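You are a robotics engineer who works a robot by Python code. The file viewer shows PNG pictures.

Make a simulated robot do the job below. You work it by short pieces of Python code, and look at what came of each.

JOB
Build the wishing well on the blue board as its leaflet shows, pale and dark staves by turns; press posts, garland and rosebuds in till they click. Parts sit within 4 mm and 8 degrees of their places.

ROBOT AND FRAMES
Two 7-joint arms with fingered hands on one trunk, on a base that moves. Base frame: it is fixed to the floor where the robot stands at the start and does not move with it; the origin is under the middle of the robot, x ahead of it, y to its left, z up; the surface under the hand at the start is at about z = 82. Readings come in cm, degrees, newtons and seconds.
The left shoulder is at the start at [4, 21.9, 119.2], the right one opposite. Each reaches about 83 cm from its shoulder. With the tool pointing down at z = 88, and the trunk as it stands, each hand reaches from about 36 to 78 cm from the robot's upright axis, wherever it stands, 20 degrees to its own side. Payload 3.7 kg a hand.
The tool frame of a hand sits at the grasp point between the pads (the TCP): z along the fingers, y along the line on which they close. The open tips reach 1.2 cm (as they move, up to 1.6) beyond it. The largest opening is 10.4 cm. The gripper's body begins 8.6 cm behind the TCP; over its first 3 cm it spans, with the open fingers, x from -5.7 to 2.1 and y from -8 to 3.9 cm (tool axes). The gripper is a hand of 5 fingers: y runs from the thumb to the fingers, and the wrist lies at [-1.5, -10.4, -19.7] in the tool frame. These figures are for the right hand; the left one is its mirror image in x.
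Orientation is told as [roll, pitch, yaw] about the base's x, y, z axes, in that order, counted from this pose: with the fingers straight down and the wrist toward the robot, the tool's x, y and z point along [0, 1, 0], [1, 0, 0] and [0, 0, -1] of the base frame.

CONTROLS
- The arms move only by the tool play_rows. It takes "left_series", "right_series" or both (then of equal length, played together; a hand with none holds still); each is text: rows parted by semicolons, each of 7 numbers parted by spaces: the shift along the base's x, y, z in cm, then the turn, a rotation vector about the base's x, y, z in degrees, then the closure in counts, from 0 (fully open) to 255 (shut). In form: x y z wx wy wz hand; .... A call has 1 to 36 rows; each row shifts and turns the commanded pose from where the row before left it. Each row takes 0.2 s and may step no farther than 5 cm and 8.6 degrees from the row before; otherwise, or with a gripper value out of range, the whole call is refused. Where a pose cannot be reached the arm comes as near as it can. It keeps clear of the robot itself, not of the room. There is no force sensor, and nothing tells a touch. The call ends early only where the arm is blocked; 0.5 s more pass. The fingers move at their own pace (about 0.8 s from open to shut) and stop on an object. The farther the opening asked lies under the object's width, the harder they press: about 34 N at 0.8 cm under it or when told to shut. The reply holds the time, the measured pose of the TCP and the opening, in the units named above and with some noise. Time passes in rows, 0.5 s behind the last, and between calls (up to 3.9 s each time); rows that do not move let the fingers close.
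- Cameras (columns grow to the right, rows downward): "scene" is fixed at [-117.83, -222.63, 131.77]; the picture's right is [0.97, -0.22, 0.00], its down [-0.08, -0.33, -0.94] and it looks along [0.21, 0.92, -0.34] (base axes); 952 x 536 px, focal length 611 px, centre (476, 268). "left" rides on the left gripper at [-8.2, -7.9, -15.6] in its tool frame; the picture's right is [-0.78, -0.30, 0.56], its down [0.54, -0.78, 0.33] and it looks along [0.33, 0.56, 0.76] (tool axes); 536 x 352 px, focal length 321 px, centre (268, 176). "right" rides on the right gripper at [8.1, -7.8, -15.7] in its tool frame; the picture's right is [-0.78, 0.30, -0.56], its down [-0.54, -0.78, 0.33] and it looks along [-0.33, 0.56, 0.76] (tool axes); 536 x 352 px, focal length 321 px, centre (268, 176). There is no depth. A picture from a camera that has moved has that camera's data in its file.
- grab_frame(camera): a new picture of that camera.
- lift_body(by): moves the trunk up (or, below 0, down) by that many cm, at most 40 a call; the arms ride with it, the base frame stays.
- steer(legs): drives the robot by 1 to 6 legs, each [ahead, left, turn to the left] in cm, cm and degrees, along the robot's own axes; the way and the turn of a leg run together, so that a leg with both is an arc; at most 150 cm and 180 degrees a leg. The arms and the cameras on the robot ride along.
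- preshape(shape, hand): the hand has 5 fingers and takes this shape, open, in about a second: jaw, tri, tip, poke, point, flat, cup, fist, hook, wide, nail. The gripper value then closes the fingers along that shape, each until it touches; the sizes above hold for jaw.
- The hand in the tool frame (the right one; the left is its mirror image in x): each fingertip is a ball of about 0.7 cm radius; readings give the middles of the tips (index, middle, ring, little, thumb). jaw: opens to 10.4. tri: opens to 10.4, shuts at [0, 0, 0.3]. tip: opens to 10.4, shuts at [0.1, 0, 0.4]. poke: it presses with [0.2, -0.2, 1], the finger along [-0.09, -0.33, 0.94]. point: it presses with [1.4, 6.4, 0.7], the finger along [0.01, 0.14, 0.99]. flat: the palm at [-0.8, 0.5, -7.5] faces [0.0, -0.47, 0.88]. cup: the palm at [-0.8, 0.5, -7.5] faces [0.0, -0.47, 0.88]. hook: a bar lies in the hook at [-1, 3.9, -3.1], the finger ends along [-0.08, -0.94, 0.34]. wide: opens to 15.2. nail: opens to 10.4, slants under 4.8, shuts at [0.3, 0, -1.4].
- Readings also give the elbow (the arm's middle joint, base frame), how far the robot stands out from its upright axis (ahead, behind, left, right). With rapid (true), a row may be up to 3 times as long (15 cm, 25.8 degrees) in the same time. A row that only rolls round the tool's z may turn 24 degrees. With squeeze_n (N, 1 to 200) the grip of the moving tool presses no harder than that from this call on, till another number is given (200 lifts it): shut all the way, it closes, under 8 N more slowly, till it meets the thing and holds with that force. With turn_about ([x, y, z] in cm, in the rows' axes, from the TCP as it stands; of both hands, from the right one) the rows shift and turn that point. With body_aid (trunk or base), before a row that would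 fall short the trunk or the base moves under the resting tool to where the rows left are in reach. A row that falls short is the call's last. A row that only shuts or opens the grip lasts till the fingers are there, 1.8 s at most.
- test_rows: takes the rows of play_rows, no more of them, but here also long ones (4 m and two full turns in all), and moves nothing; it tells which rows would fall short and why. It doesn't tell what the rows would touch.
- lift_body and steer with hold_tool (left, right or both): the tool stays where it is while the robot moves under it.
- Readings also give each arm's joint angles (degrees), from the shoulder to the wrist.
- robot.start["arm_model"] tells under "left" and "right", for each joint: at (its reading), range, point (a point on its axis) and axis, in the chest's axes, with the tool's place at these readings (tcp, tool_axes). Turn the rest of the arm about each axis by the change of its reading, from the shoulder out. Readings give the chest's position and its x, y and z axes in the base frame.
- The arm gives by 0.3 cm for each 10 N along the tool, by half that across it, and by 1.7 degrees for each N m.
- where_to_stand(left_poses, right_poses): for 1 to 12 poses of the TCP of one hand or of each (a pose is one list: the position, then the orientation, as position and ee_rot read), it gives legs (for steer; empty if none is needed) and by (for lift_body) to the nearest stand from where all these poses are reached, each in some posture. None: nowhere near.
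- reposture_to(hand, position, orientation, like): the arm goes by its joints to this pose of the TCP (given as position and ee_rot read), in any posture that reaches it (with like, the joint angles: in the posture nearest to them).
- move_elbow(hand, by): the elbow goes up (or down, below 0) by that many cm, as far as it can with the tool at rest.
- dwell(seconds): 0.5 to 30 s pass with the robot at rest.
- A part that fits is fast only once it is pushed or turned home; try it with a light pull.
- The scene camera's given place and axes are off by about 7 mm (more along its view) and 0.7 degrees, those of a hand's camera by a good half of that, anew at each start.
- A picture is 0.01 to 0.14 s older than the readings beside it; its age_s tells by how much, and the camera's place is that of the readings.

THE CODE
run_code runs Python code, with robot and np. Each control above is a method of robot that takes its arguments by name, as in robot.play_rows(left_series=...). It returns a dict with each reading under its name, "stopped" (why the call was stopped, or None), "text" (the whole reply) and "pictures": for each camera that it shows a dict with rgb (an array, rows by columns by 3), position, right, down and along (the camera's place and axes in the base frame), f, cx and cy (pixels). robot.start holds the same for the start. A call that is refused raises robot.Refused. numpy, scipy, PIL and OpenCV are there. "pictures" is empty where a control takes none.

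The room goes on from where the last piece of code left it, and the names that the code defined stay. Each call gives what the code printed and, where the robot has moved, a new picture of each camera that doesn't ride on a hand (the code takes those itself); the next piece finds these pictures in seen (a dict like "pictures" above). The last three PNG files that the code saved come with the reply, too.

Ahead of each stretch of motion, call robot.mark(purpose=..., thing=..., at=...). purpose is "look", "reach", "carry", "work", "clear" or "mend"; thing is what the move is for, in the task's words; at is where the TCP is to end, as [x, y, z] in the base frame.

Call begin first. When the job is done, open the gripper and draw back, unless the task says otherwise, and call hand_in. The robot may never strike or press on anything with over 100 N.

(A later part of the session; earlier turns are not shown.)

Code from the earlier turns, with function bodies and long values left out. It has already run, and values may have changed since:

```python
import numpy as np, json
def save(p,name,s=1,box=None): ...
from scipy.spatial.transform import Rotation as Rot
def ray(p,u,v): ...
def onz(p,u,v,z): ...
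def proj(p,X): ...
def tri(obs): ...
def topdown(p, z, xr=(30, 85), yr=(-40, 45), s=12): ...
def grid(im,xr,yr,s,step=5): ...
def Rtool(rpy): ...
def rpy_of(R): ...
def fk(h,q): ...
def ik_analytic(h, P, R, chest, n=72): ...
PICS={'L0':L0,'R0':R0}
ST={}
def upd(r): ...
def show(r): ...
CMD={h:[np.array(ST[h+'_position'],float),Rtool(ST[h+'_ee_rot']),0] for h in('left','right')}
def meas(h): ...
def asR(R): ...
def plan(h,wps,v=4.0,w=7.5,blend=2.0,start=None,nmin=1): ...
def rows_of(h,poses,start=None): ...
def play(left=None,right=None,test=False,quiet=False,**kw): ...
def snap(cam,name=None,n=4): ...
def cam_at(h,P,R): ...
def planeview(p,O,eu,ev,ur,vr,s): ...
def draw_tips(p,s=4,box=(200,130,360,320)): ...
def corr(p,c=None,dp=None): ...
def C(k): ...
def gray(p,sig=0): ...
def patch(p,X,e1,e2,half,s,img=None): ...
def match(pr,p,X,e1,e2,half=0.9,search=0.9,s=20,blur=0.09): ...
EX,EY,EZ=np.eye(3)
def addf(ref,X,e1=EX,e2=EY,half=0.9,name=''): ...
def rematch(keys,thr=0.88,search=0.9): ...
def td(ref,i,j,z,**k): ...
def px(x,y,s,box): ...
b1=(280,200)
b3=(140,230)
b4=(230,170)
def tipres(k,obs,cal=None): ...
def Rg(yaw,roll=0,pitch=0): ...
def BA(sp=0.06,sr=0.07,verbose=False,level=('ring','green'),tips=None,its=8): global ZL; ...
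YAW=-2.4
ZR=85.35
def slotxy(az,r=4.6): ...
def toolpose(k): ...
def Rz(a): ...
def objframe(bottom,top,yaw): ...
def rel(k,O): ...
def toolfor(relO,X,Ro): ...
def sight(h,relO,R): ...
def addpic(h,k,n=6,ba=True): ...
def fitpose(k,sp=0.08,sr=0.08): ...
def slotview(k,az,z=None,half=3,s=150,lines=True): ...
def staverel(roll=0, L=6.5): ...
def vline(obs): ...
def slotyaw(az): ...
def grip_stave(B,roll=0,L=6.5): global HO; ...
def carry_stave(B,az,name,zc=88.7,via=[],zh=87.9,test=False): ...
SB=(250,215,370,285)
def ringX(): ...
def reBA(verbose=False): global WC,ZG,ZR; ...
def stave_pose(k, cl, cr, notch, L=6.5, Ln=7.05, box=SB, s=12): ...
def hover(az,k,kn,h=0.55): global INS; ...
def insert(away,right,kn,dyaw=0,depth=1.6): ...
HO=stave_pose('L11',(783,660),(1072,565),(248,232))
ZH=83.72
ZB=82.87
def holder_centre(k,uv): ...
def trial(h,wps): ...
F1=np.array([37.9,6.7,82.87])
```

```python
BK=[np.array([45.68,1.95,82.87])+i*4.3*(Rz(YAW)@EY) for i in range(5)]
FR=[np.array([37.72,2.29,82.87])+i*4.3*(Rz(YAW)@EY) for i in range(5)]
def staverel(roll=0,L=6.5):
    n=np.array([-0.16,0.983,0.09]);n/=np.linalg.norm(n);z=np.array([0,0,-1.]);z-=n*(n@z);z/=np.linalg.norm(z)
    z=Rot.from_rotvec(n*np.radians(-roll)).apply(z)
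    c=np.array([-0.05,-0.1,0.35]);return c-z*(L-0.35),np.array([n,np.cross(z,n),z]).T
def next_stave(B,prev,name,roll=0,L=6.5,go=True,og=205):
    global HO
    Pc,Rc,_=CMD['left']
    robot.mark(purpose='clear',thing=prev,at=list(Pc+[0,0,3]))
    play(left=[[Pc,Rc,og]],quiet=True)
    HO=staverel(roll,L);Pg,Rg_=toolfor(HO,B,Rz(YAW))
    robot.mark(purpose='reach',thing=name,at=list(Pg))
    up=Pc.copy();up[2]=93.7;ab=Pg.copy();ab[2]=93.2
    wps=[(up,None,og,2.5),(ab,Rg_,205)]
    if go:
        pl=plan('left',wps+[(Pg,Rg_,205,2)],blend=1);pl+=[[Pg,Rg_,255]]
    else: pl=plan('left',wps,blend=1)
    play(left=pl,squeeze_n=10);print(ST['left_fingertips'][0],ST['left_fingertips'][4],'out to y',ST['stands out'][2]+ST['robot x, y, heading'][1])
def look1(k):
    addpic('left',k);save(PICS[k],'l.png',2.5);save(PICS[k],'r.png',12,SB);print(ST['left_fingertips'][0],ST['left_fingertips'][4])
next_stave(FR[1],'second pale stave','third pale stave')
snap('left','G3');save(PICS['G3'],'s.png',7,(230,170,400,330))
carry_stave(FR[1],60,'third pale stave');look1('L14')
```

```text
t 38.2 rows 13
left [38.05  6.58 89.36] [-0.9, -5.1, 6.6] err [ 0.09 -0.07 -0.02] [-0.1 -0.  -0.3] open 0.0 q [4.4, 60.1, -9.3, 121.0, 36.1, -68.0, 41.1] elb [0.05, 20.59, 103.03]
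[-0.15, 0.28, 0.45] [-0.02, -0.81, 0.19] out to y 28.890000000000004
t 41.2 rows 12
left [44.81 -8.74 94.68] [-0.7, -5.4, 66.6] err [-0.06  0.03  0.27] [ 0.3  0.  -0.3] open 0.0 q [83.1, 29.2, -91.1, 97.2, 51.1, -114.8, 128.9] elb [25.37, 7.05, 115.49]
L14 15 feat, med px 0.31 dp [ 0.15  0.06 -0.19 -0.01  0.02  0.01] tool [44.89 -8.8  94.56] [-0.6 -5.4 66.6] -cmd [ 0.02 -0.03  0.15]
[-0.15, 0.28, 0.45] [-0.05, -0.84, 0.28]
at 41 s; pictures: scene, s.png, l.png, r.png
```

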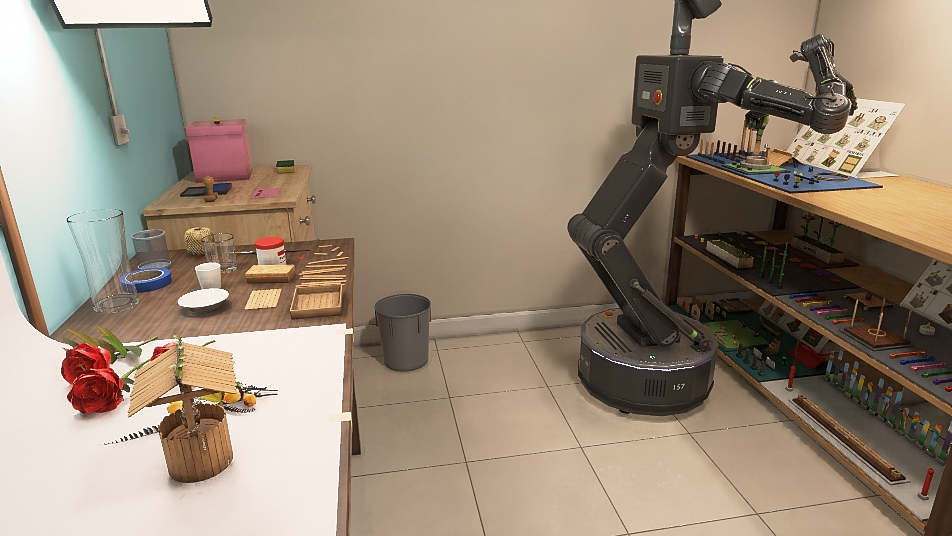

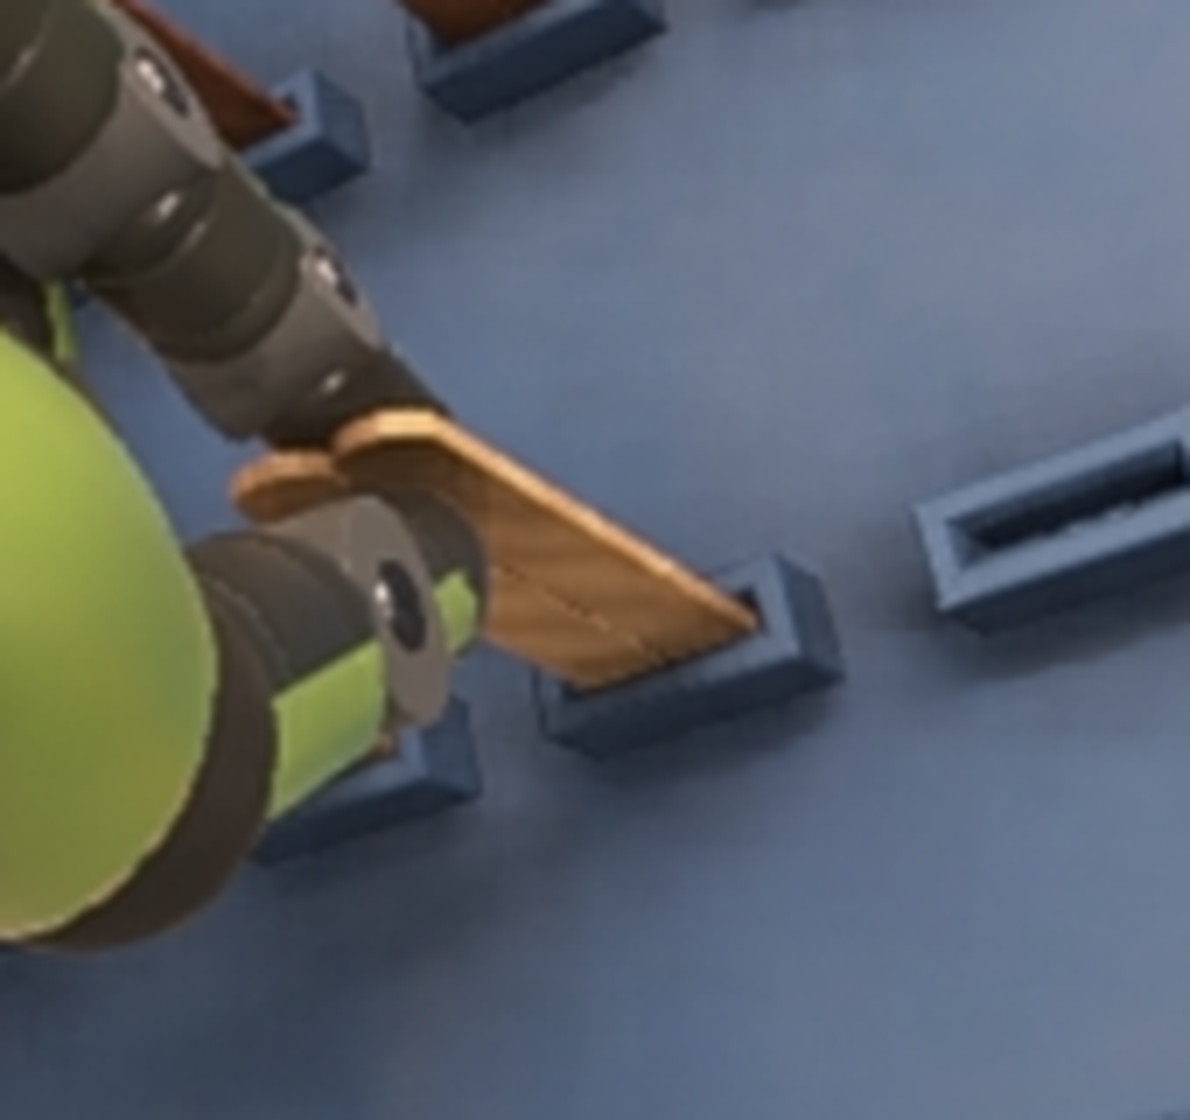

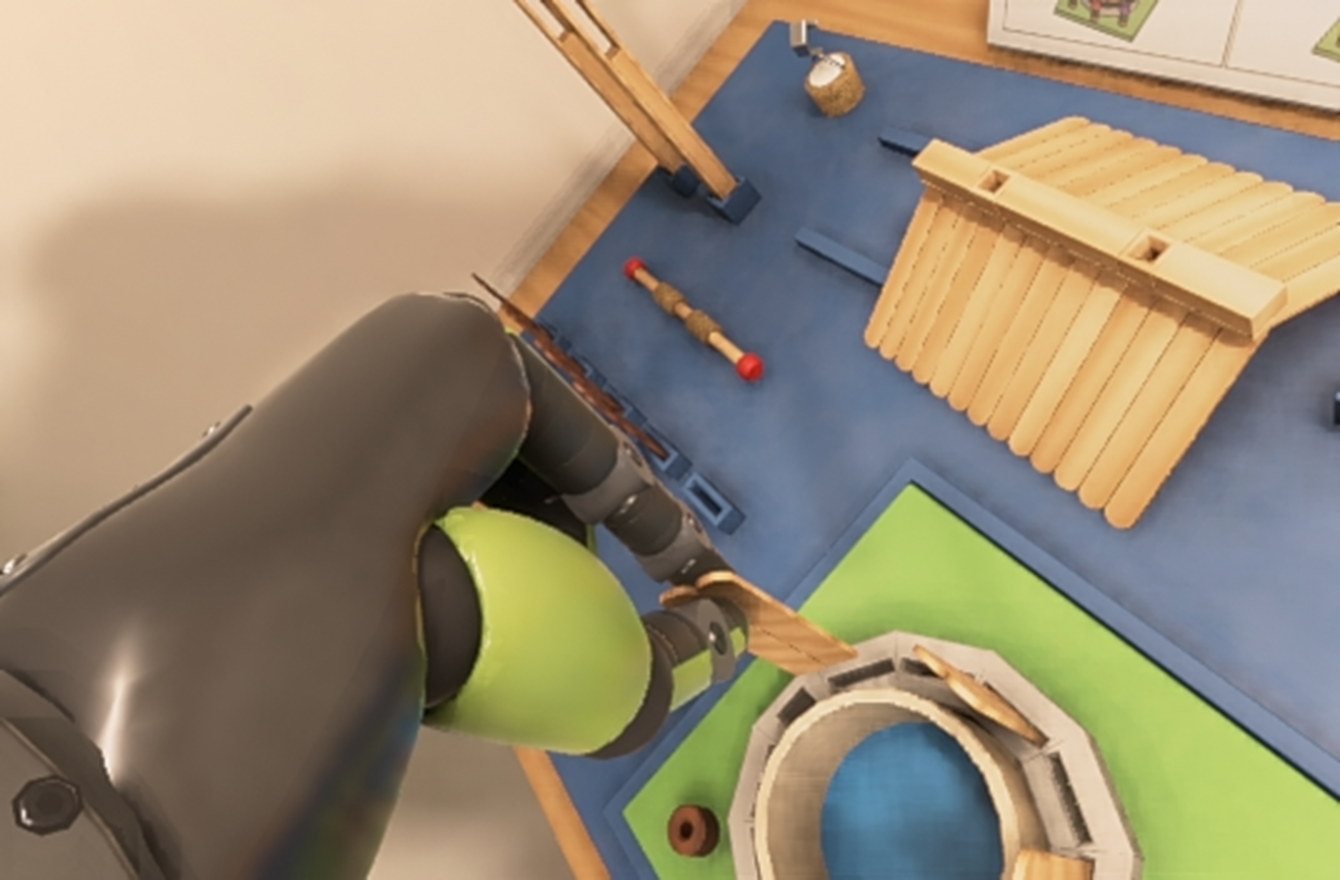

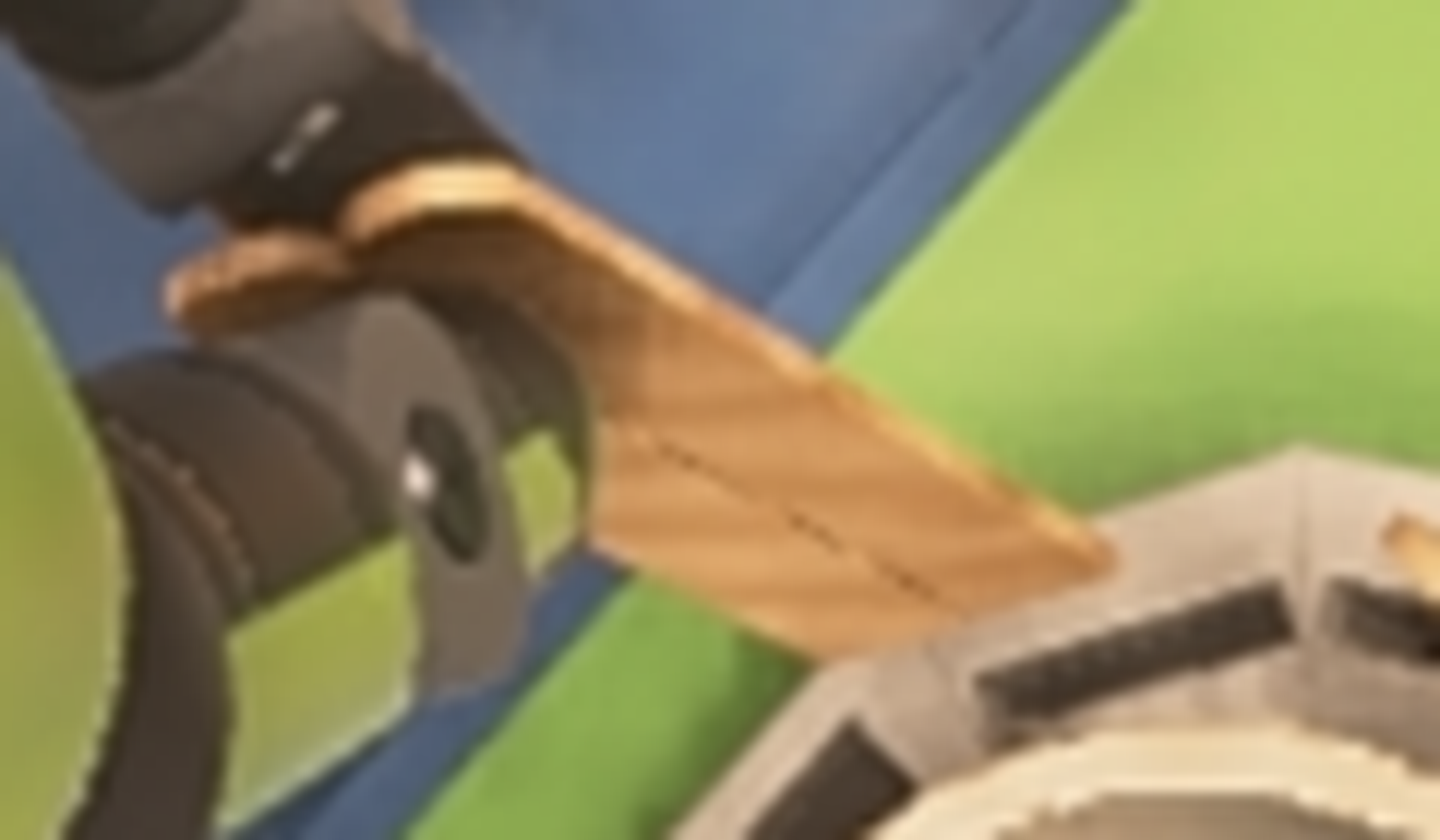

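```python
reBA()
HO=stave_pose('L14',(828,663),(1124,566),(340,235))
hover(60,'L14','L15')
```

```text
median px 0.04 cal [-0.58  0.02  0.13  0.29 -0.06  0.34 -0.12  0.1  -0.22  0.31 -0.03  0.3 ] 
sd [0.07 0.06 0.08 0.08 0.07 0.07 0.11 0.11 0.1  0.11 0.11 0.1 ] levels [85.36 83.67]
WC [ 42.37 -12.77] 85.36 [-0.05 -0.03 -0.06]
foot [44.79 -9.13 88.13] w 1.97 yaw 57.8 lean(n,e) 1.3 -1.4 rel [-0.03 -0.91  6.45] top rel [-0.3  -0.12 -0.55]
t 42.6 rows 2
left [44.78 -8.76 92.17] [-2.5, -6.2, 66.4] err [ 0.02  0.09 -0.01] [ 0.  -0.  -0.5] open 0.0 q [83.5, 29.4, -96.6, 98.1, 50.5, -110.4, 133.3] elb [25.44, 7.15, 115.47]
L15 13 feat, med px 0.24 dp [ 0.    0.02  0.02  0.01 -0.07 -0.04] tool [44.74 -8.78 92.25] [-2.6 -6.2 66.4] -cmd [-0.01  0.06  0.06]
predicted correction: away -0.05 right -0.03, dz 0.17
at 43 s; pictures: scene, l.png, r.png
```

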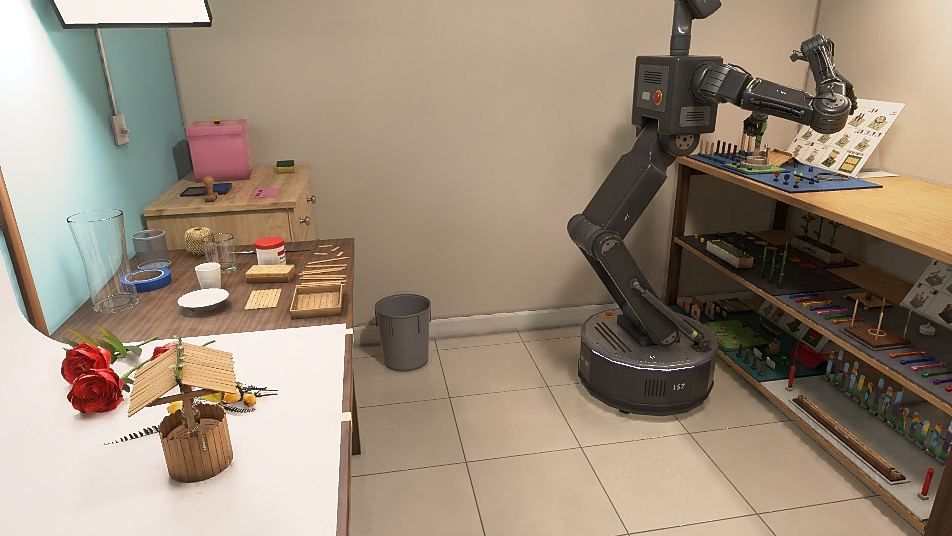

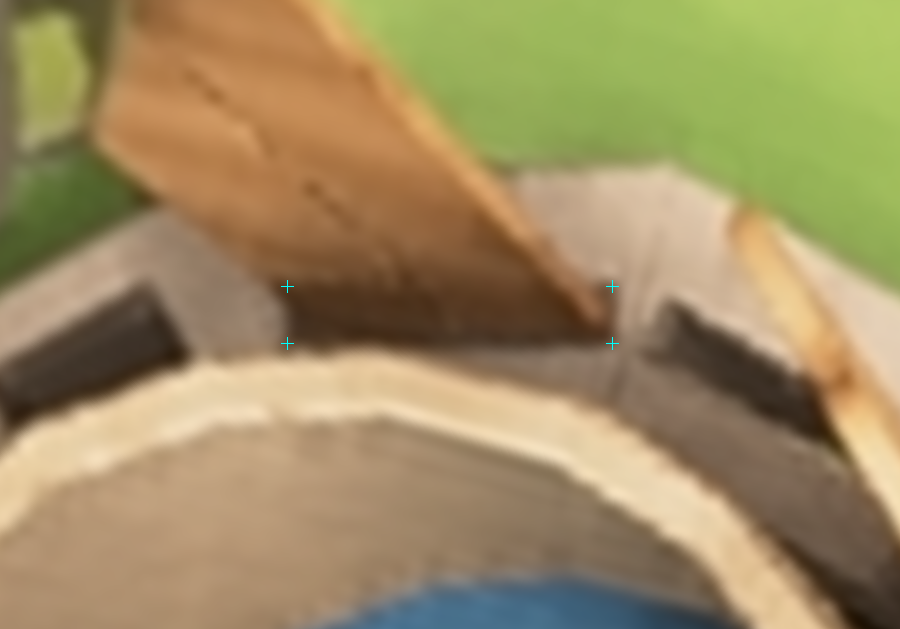

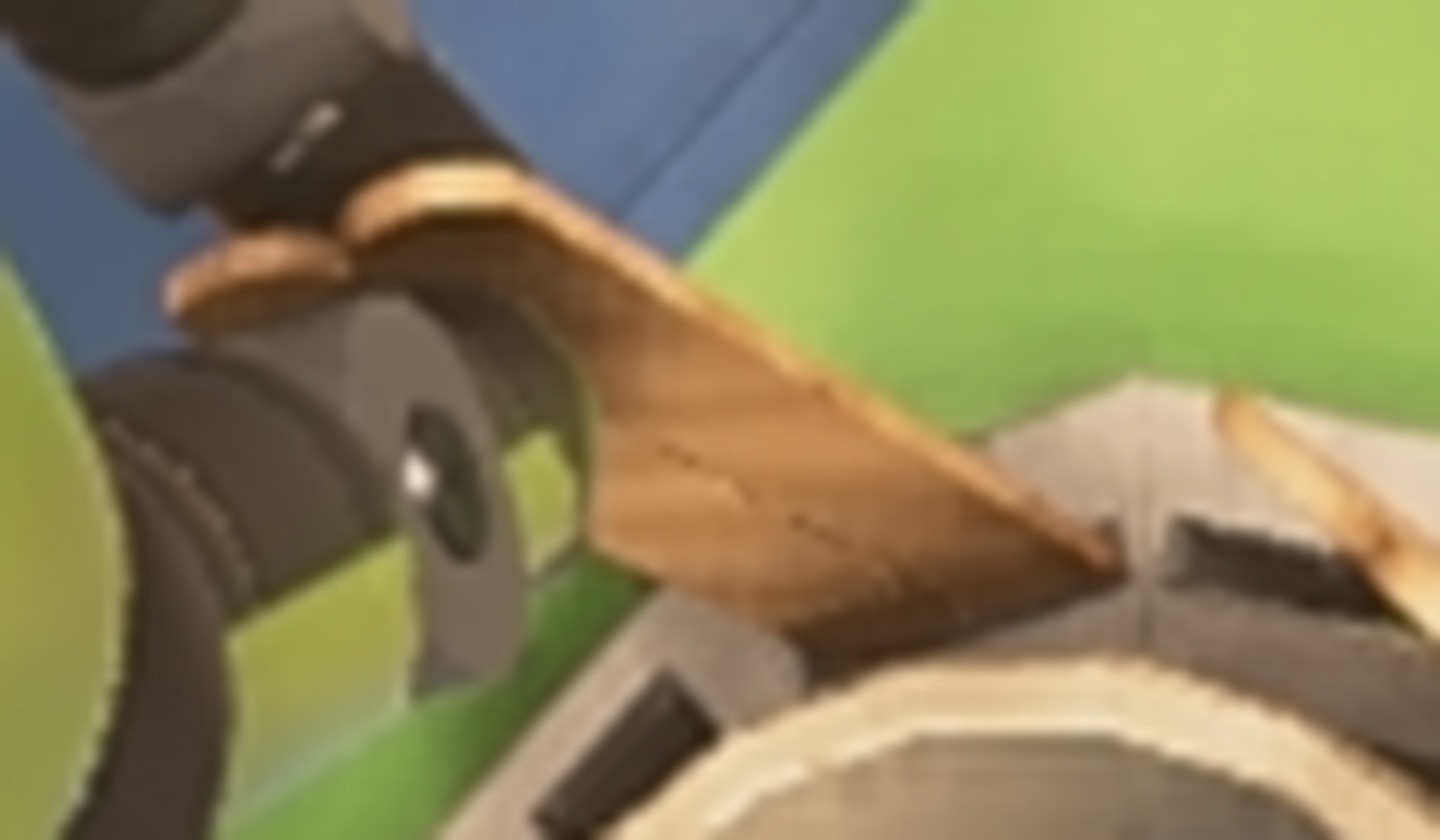

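```python
insert(-0.03,-0.03,'L16')
```

```text
t 44.1 rows 5
left [44.79 -8.68 90.33] [-2.7, -6.2, 66.4] err [ 0.12 -0.02  0.13] [-0.1 -0.2 -0.5] open 0.0 q [86.0, 28.2, -104.3, 96.8, 53.2, -104.7, 137.3] elb [25.83, 6.49, 117.02]
L16 11 feat, med px 0.32 dp [-0.04  0.09 -0.12  0.02 -0.01  0.01] tool [44.72 -8.7  90.43] [-2.7 -6.2 66.4] -cmd [ 0.05 -0.04  0.23]
[-0.15, 0.28, 0.45] [-0.05, -0.84, 0.28]
at 44 s; pictures: scene, l.png, r.png
```

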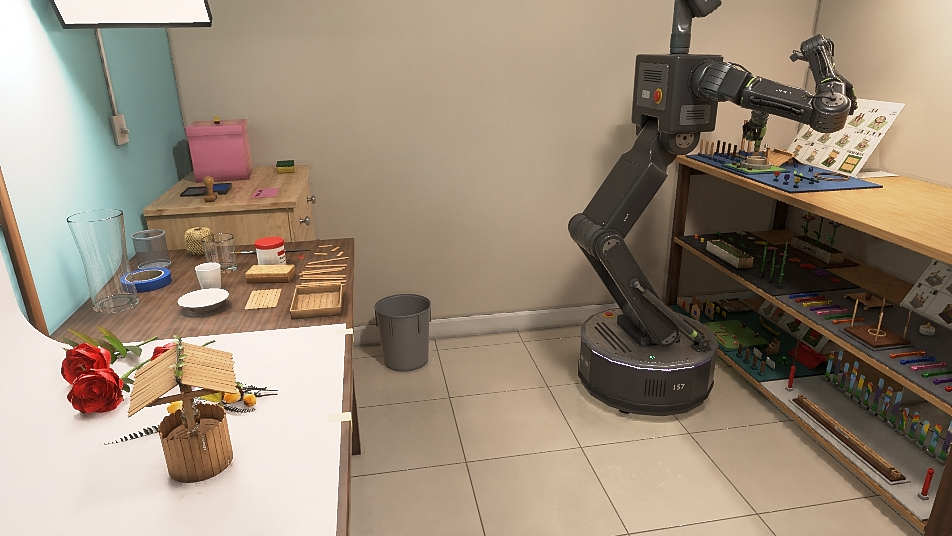

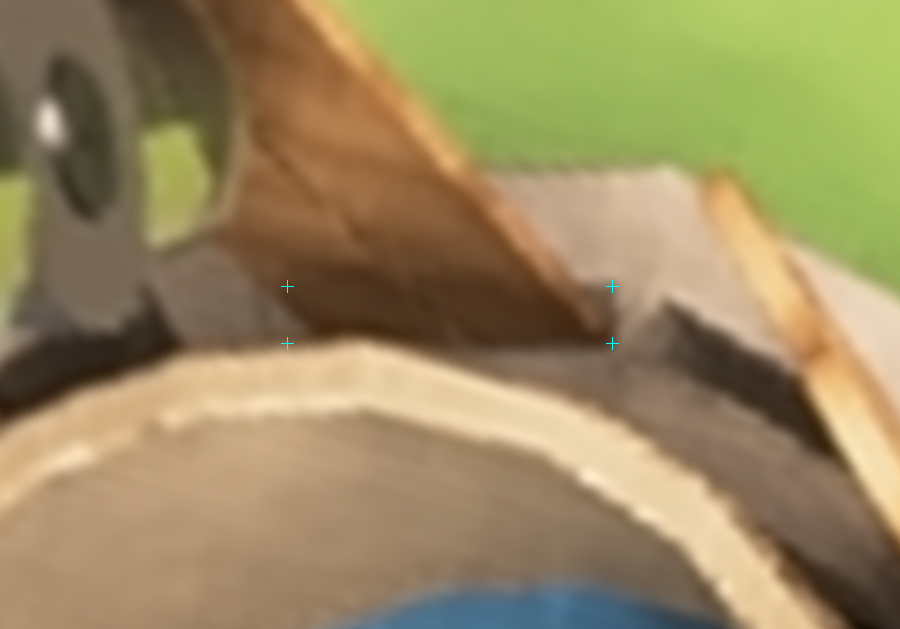

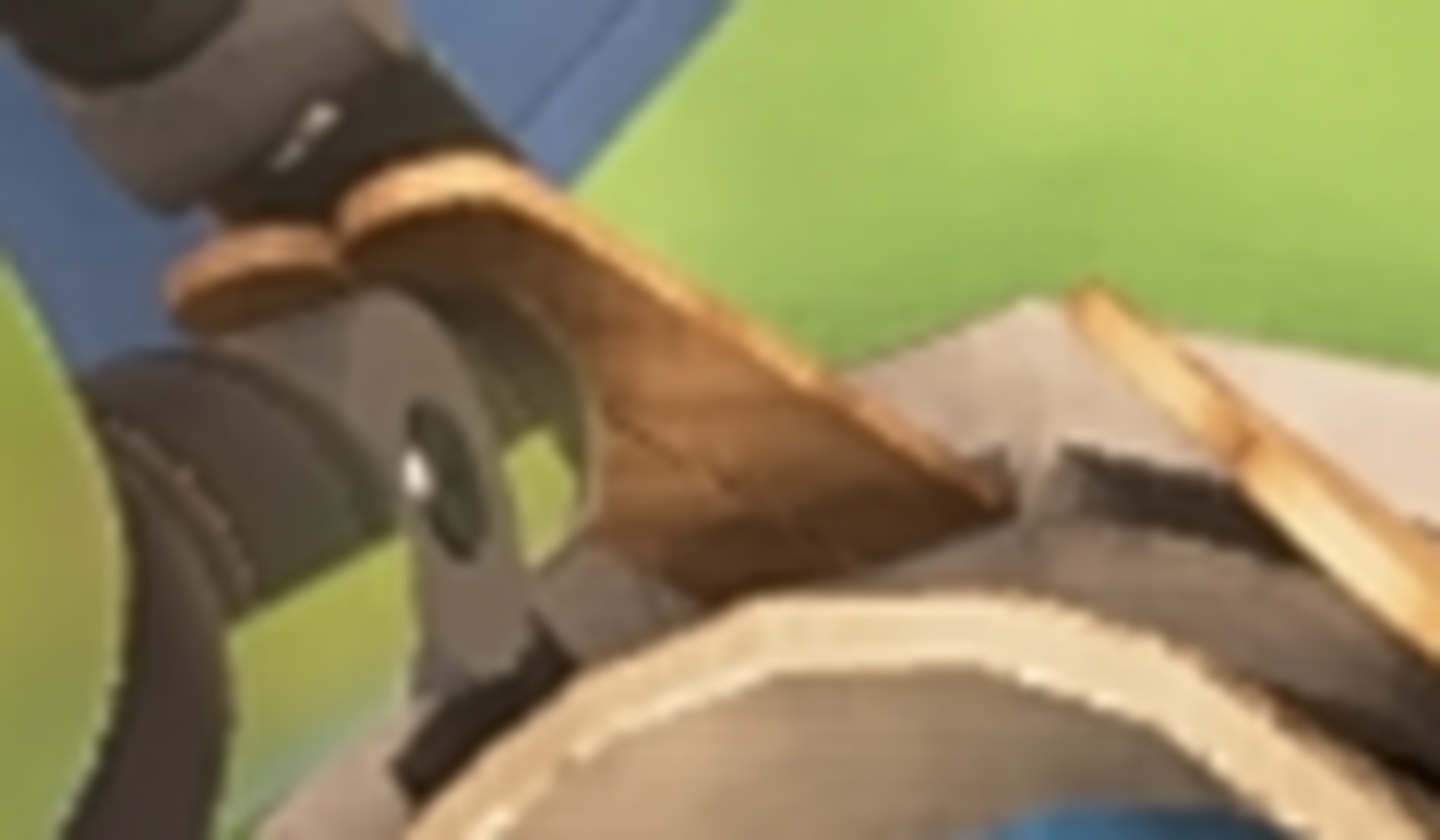

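```python
print(ST['chest position'],ST['trunk travel left (down, up)'])
def elbows(h,P,R,chest,sw=np.arange(0,136,15)):
    sg=1 if h=='left' else -1
    sh=np.array(chest)+[3.73,21.92*sg,0.06];W=np.array(P)+R@np.array([1.5*sg,-10.4,-19.7]);ax=R@np.array([0,0.6045,0.7966])
    l1=31.8;l2=29.35;d=np.linalg.norm(W-sh);u=(W-sh)/d
    if d>l1+l2: return 'out of reach %.1f'%d
    a=(l1**2-l2**2+d*d)/(2*d);rr=np.sqrt(l1**2-a*a)
    dn=np.array([0,0,-1.]);dn-=u*(dn@u);dn/=np.linalg.norm(dn);out=np.cross(u,dn)
    if out[1]*sg<0: out=-out
    E=[sh+a*u+rr*(dn*np.cos(np.radians(s))+out*np.sin(np.radians(s))) for s in sw]
    return 'd %.0f '%d+' '.join('%d:(y%.1f z%d j%d)'%(s,e[1],e[2],np.degrees(np.arccos((W-e)/l2@ax))) for s,e in zip(sw,E))
ch=np.array(ST['chest position'])
for dch in([0,0,0],[-4,-3,0]):
  print(dch)
  for B in(FR[2],FR[3],FR[4],BK[4]):
    for roll in(0,15):
        P,R=toolfor(staverel(roll),B,Rz(YAW));print(B.round(),roll,elbows('left',P+[0,0,3],R,ch+dch,sw=[30,45,60,75,90,105,120]))
  P,R=toolfor(staverel(0),[*slotxy(240),88.7],Rz(YAW+60));print(elbows('left',P,R,ch+dch))
```

```text
[-6.79, -28.68, 119.5] [-42.8, 4.3]
[0, 0, 0]
[38. 11. 83.] 0 d 35 30:(y11.2 z93 j83) 45:(y16.1 z97 j76) 60:(y20.1 z102 j67) 75:(y23.0 z108 j58) 90:(y24.5 z114 j49) 105:(y24.6 z121 j39) 120:(y23.3 z126 j30)
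[38. 11. 83.] 15 d 33 30:(y9.8 z92 j84) 45:(y15.1 z96 j80) 60:(y19.5 z101 j74) 75:(y22.5 z107 j68) 90:(y24.1 z114 j61) 105:(y24.1 z120 j55) 120:(y22.4 z126 j48)
[38. 15. 83.] 0 d 38 30:(y12.3 z94 j81) 45:(y16.7 z98 j73) 60:(y20.4 z103 j64) 75:(y23.2 z108 j55) 90:(y24.7 z114 j45) 105:(y24.9 z120 j34) 120:(y23.7 z126 j24)
[38. 15. 83.] 15 d 35 30:(y10.8 z93 j80) 45:(y15.8 z97 j75) 60:(y19.9 z102 j69) 75:(y22.8 z108 j62) 90:(y24.4 z114 j55) 105:(y24.6 z120 j48) 120:(y23.3 z126 j41)
[38. 19. 83.] 0 d 41 30:(y13.4 z95 j79) 45:(y17.5 z99 j71) 60:(y20.8 z103 j62) 75:(y23.3 z109 j52) 90:(y24.7 z114 j42) 105:(y25.0 z120 j31) 120:(y24.0 z126 j20)
[38. 19. 83.] 15 d 37 30:(y11.9 z94 j77) 45:(y16.4 z97 j72) 60:(y20.2 z102 j65) 75:(y23.0 z108 j57) 90:(y24.6 z114 j49) 105:(y24.8 z120 j41) 120:(y23.8 z126 j34)
[46. 19. 83.] 0 d 46 30:(y13.6 z98 j74) 45:(y17.3 z101 j67) 60:(y20.3 z105 j59) 75:(y22.4 z109 j50) 90:(y23.5 z115 j41) 105:(y23.5 z120 j31) 120:(y22.4 z124 j22)
[46. 19. 83.] 15 d 44 30:(y12.1 z96 j72) 45:(y16.2 z99 j68) 60:(y19.6 z104 j62) 75:(y22.0 z109 j55) 90:(y23.2 z114 j48) 105:(y23.2 z120 j40) 120:(y21.9 z125 j32)
d 42 0:(y-16.3 z94 j121) 15:(y-11.3 z95 j129) 30:(y-6.8 z97 j135) 45:(y-3.0 z100 j136) 60:(y-0.3 z105 j133) 75:(y1.3 z110 j127) 90:(y1.6 z116 j118) 105:(y0.6 z122 j108) 120:(y-1.7 z127 j97) 135:(y-5.1 z131 j86)
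[-4, -3, 0]
[38. 11. 83.] 0 d 40 30:(y9.2 z95 j79) 45:(y13.6 z98 j72) 60:(y17.3 z103 j64) 75:(y19.8 z109 j55) 90:(y21.2 z114 j45) 105:(y21.2 z120 j35) 120:(y19.9 z126 j25)
[38. 11. 83.] 15 d 38 30:(y7.7 z94 j79) 45:(y12.6 z97 j75) 60:(y16.5 z102 j69) 75:(y19.3 z108 j63) 90:(y20.7 z114 j56) 105:(y20.7 z120 j49) 120:(y19.1 z126 j41)
[38. 15. 83.] 0 d 43 30:(y10.4 z96 j77) 45:(y14.4 z99 j70) 60:(y17.7 z104 j61) 75:(y20.1 z109 j52) 90:(y21.4 z114 j42) 105:(y21.5 z120 j32) 120:(y20.4 z125 j21)
[38. 15. 83.] 15 d 40 30:(y8.8 z95 j76) 45:(y13.3 z98 j71) 60:(y17.0 z103 j65) 75:(y19.7 z108 j58) 90:(y21.1 z114 j50) 105:(y21.2 z120 j42) 120:(y19.9 z125 j35)
[38. 19. 83.] 0 d 45 30:(y11.6 z97 j75) 45:(y15.1 z100 j68) 60:(y18.1 z104 j59) 75:(y20.2 z109 j50) 90:(y21.4 z114 j40) 105:(y21.6 z120 j30) 120:(y20.6 z125 j20)
[38. 19. 83.] 15 d 42 30:(y10.0 z95 j73) 45:(y14.1 z99 j67) 60:(y17.5 z103 j61) 75:(y19.9 z109 j53) 90:(y21.3 z114 j45) 105:(y21.4 z120 j37) 120:(y20.3 z125 j29)
[46. 19. 83.] 0 d 51 30:(y11.1 z100 j68) 45:(y14.2 z103 j62) 60:(y16.6 z106 j55) 75:(y18.4 z110 j48) 90:(y19.3 z115 j40) 105:(y19.2 z119 j31) 120:(y18.2 z123 j23)
[46. 19. 83.] 15 d 49 30:(y9.6 z98 j67) 45:(y13.2 z101 j62) 60:(y16.1 z105 j57) 75:(y18.1 z109 j50) 90:(y19.1 z114 j43) 105:(y19.0 z119 j35) 120:(y17.9 z123 j27)
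d 44 0:(y-18.0 z95 j116) 15:(y-13.0 z96 j123) 30:(y-8.5 z98 j128) 45:(y-4.6 z101 j129) 60:(y-1.8 z106 j127) 75:(y-0.1 z111 j121) 90:(y0.3 z116 j113) 105:(y-0.7 z121 j104) 120:(y-2.8 z126 j94) 135:(y-6.1 z131 j83)
at 44 s; pictures: none, as the robot has not moved
```

```python
Pc,Rc,_=CMD['left']
robot.mark(purpose='clear',thing='third pale stave',at=[Pc[0],Pc[1],93.7])
up=Pc.copy();up[2]=93.7
play(left=[[Pc,Rc,205]]+plan('left',[(up,None,205,2.5)],blend=1,start=[Pc,Rc,205]))
addpic('left','L17');pre=toolpose('L17');offP=CMD['left'][0]-pre[0];offR=CMD['left'][1]@pre[1].T
robot.mark(purpose='reach',thing='fourth pale stave (stand clear of the wall)',at=list(up))
r=upd(robot.steer(legs=[[-4,-3.7,0]],hold_tool='left'));show(r);print(r['stands out'],r['robot x, y, heading'],r['chest position'])
addpic('left','L18');save(PICS['L18'],'l.png',2.5)
print(offP)
```

```text
t 46.0 rows 3
left [44.83 -8.67 93.82] [-2.5, -6.3, 66.3] err [ 0.16 -0.01  0.12] [ 0.1 -0.1 -0.6] open 2.28 q [92.1, 28.5, -105.4, 98.8, 58.4, -105.8, 136.8] elb [25.94, 7.04, 119.54]
L17 14 feat, med px 0.31 dp [-0.07  0.04 -0.14  0.03  0.2  -0.05] tool [44.74 -8.69 93.56] [-2.4 -6.  66.3] -cmd [ 0.07 -0.03 -0.14]
t 47.6 stopped None
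left [44.76, -8.91, 93.61] [-2.5, -6.2, 66.2] open 2.29 q [92.3, 30.7, -106.7, 90.5, 56.2, -99.3, 128.5] elb [21.24, 3.92, 120.03]
right [31.99, -56.44, 108.88] [0.1, 0.1, -0.1] open 10.37 q [63.6, 55.0, -36.3, 128.7, 62.5, -105.2, 53.7] elb [10.64, -79.73, 112.19]
[58.7, 32.2, 43.6, 55.1] [-10.94, -31.98, -0.2] [-10.84, -32.46, 119.4]
L18 15 feat, med px 0.27 dp [-0.03 -0.07 -0.02 -0.01  0.12  0.  ] tool [44.76 -8.87 93.73] [-2.5 -6.2 66.3] -cmd [ 0.09 -0.21  0.03]
[-0.07198326  0.0278917   0.13862034]
at 48 s; pictures: scene, l.png
```

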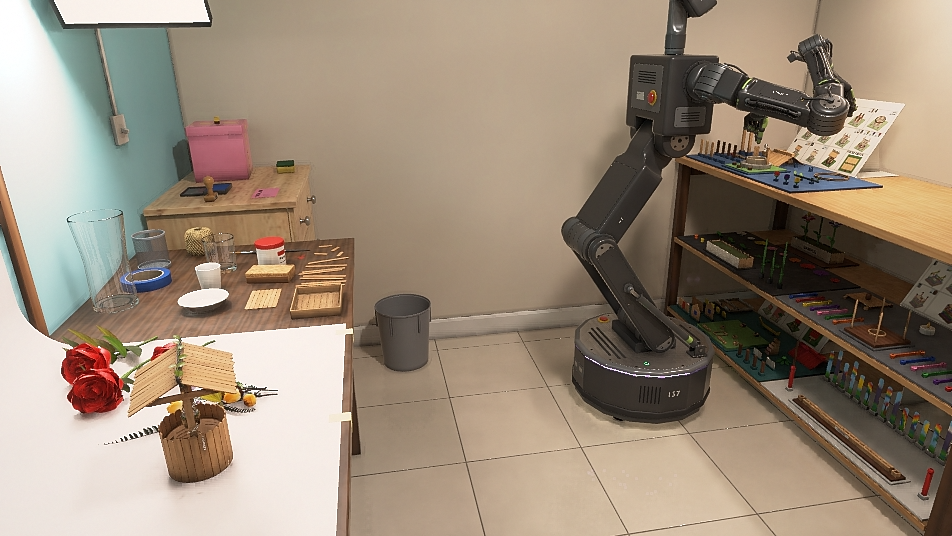

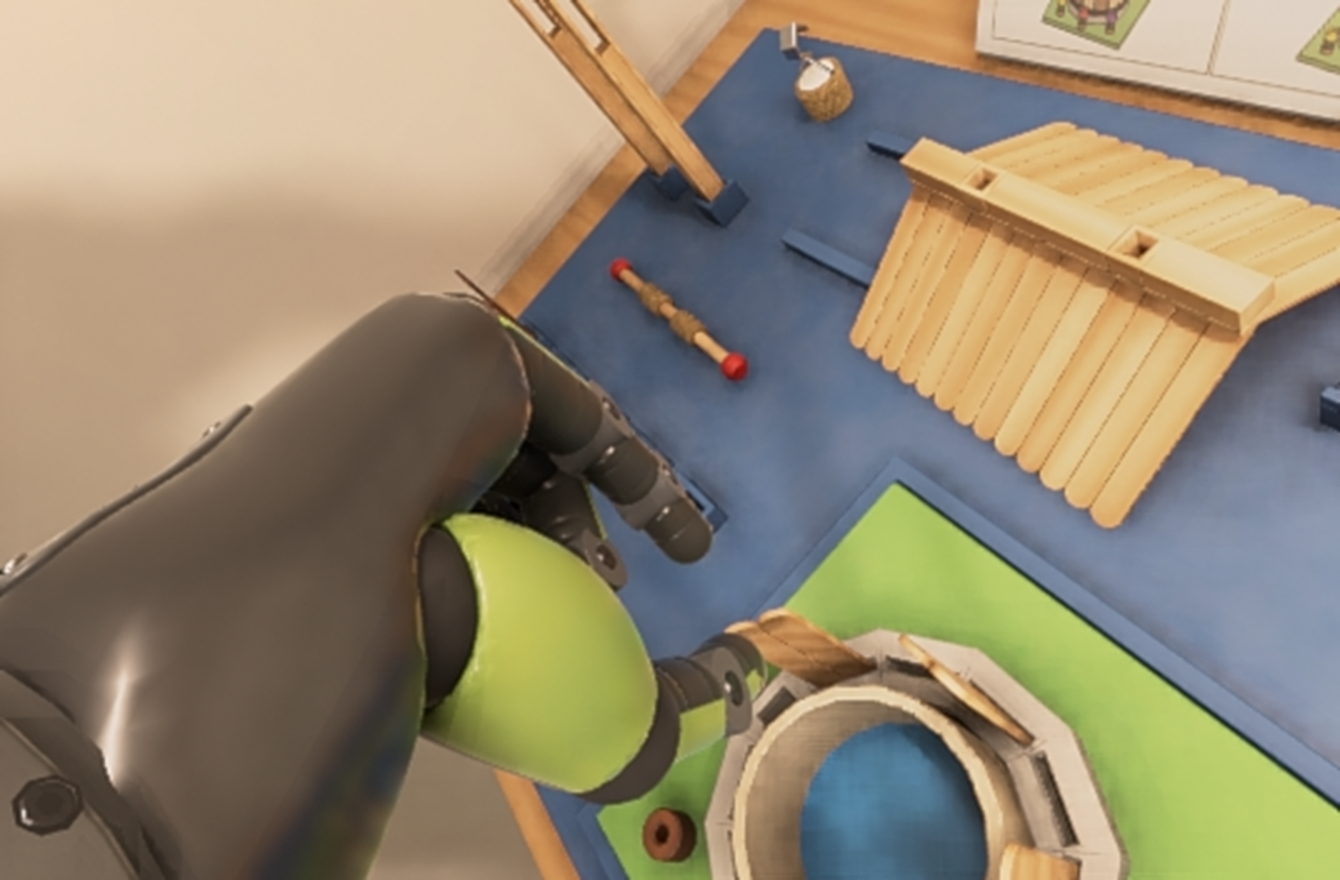

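```python
CMD['left'][0]=CMD['left'][0]+[0.03,-0.2,0.03]
FR=[b+[-0.05,-0.1,-0.06] for b in FR];BK=[b+[-0.05,-0.06,-0.06] for b in BK]
B=FR[2];HO=staverel();Pg,Rg_=toolfor(HO,B,Rz(YAW));ab=Pg.copy();ab[2]=93.2
robot.mark(purpose='reach',thing='fourth pale stave',at=list(Pg))
pl=plan('left',[(ab,Rg_,205),(Pg,Rg_,205,2)],blend=1);pl+=[[Pg,Rg_,255]]
play(left=pl,squeeze_n=10);print(ST['left_fingertips'][0],ST['left_fingertips'][4],'out to y',ST['stands out'][2]+ST['robot x, y, heading'][1])
snap('left','G4');save(PICS['G4'],'s.png',4,(230,170,400,330))
carry_stave(B,240,'fourth pale stave',test=True)
```

```text
t 52.4 rows 12
left [38.04 10.76 89.33] [-1.0, -4.8, 6.4] err [-0.05 -0.09  0.01] [-0.2  0.3 -0.5] open 0.01 q [95.3, 80.4, -117.9, 104.1, 49.7, -35.1, 54.7] elb [0.23, 20.35, 118.95]
[-0.19, 0.3, 0.44] [-0.06, -0.96, 0.12] out to y 27.45
every row is in reach
left fingertips at the last pose, as now bent (base frame): [[40.2, -16.3, 94.0], [38.6, -16.9, 99.8], [37.1, -16.7, 100.6], [35.9, -16.2, 101.1], [39.5, -17.4, 94.1]]
at 52 s; pictures: scene, s.png
```

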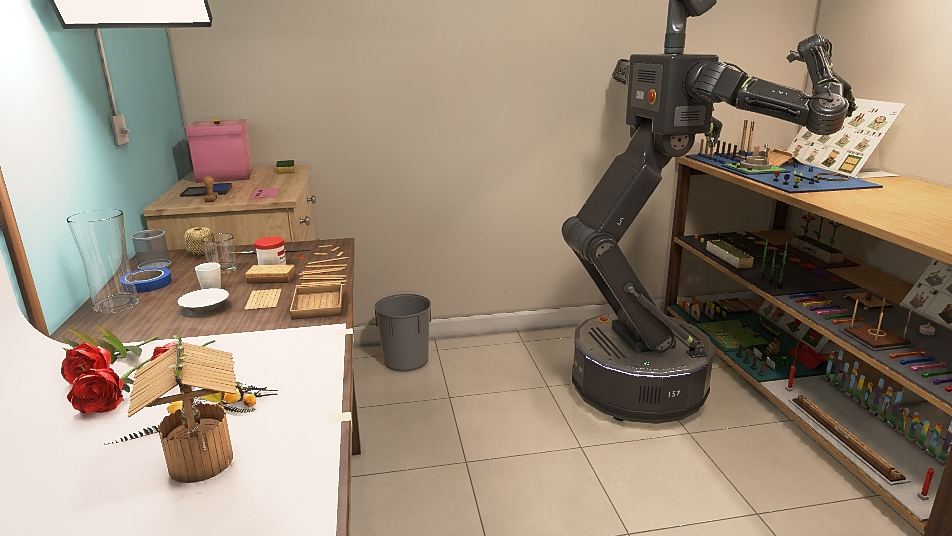

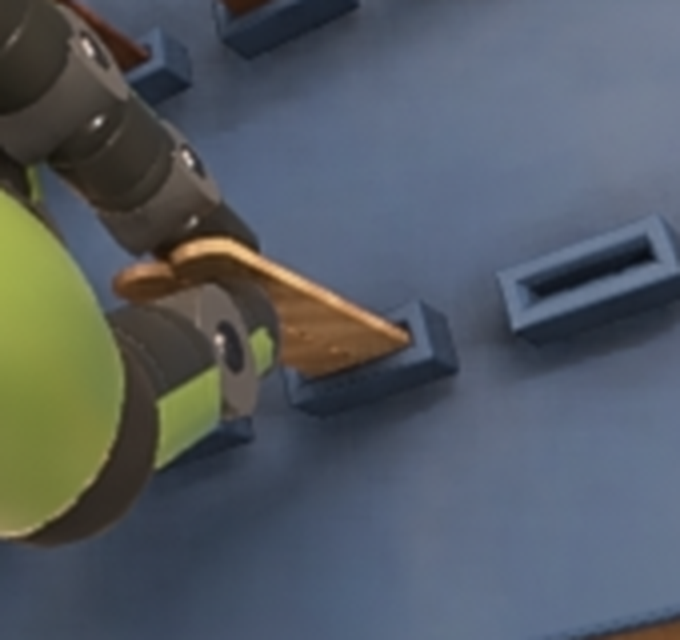

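```python
carry_stave(B,240,'fourth pale stave');look1('L19')
```

```text
t 56.0 rows 12
left [ 39.94 -16.34  94.54] [-0.8, -5.3, 66.1] err [0.06 0.23 0.13] [ 0.2 -0.1 -0.8] open 0.01 q [96.7, 21.6, -109.8, 96.3, 66.8, -104.4, 140.2] elb [23.09, -0.26, 122.43]
L19 17 feat, med px 0.27 dp [ 0.04  0.01  0.01 -0.    0.02 -0.05] tool [ 39.98 -16.25  94.54] [-0.8 -5.2 66. ] -cmd [0.1  0.32 0.14]
[-0.19, 0.3, 0.44] [-0.02, -0.82, 0.19]
at 56 s; pictures: scene, l.png, r.png
```

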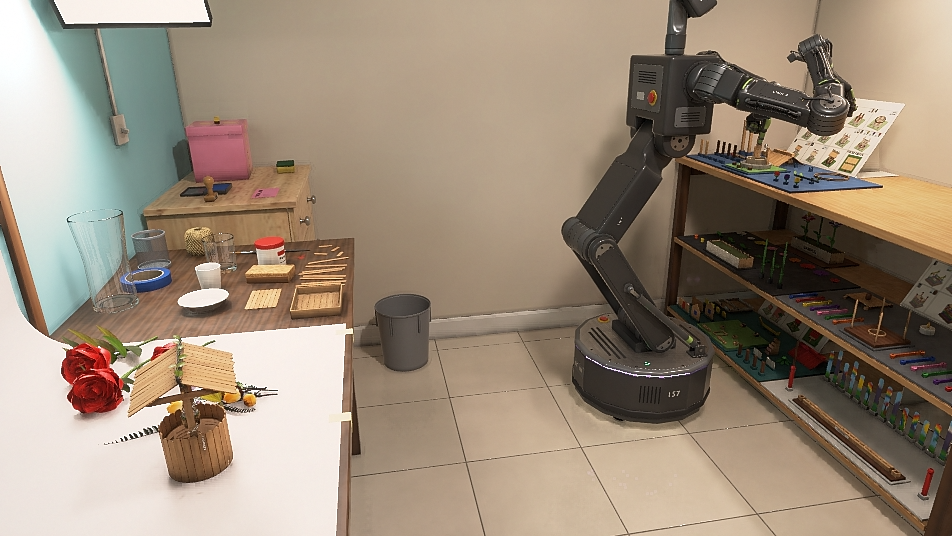

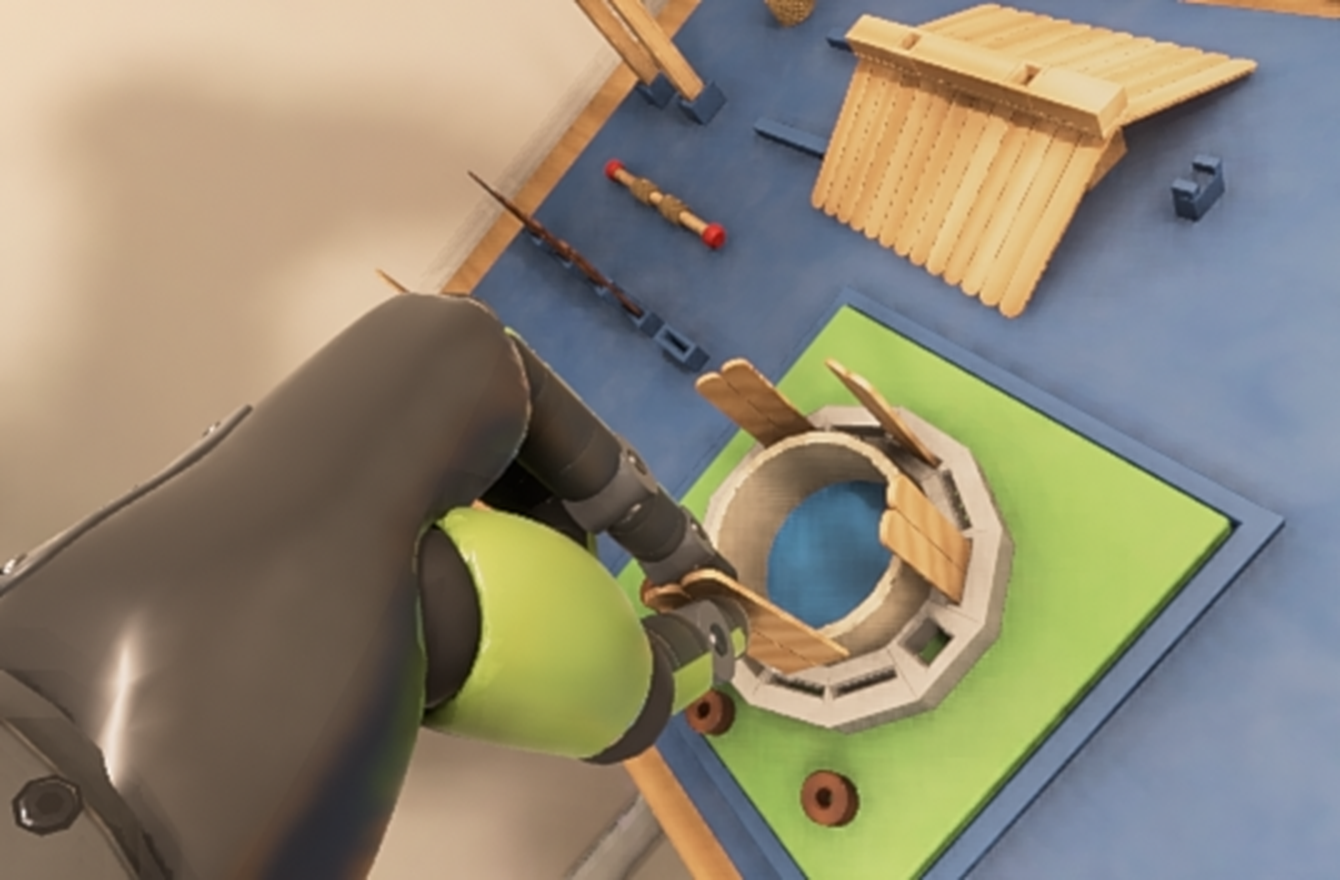

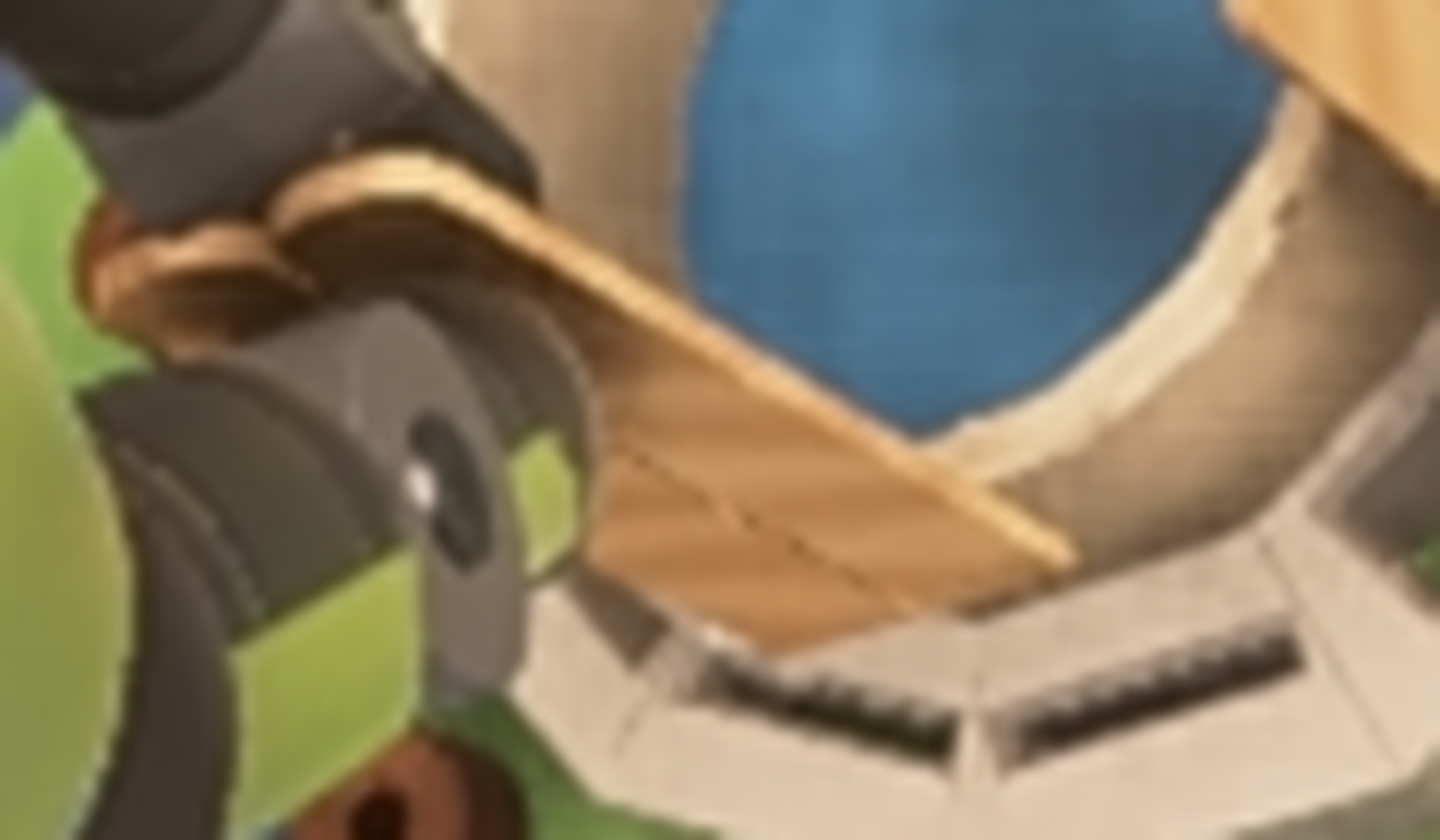

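```python
HO=stave_pose('L19',(785,662),(1087,563),(270,228))
hover(240,'L19','L20')
```

```text
foot [ 39.79 -16.38  88.04] w 2.05 yaw 56.7 lean(n,e) 2.2 -0.2 rel [ 0.2  -0.78  6.46] top rel [ 0.04  0.12 -0.54]
t 57.0 rows 3
left [ 39.91 -17.19  92.25] [-1.3, -6.9, 67.1] err [-0.01  0.15 -0.03] [-0.3  0.2 -0.7] open 0.01 q [93.8, 18.8, -111.0, 94.4, 64.8, -104.8, 143.5] elb [23.9, -1.83, 120.77]
L20 8 feat, med px 0.15 dp [-0.14  0.17 -0.04 -0.03  0.05 -0.01] tool [ 39.91 -17.1   92.32] [-1.3 -6.9 67.1] -cmd [-0.01  0.24  0.03]
predicted correction: away 0.17 right 0.00, dz 0.10
at 57 s; pictures: scene, l.png, r.png
```

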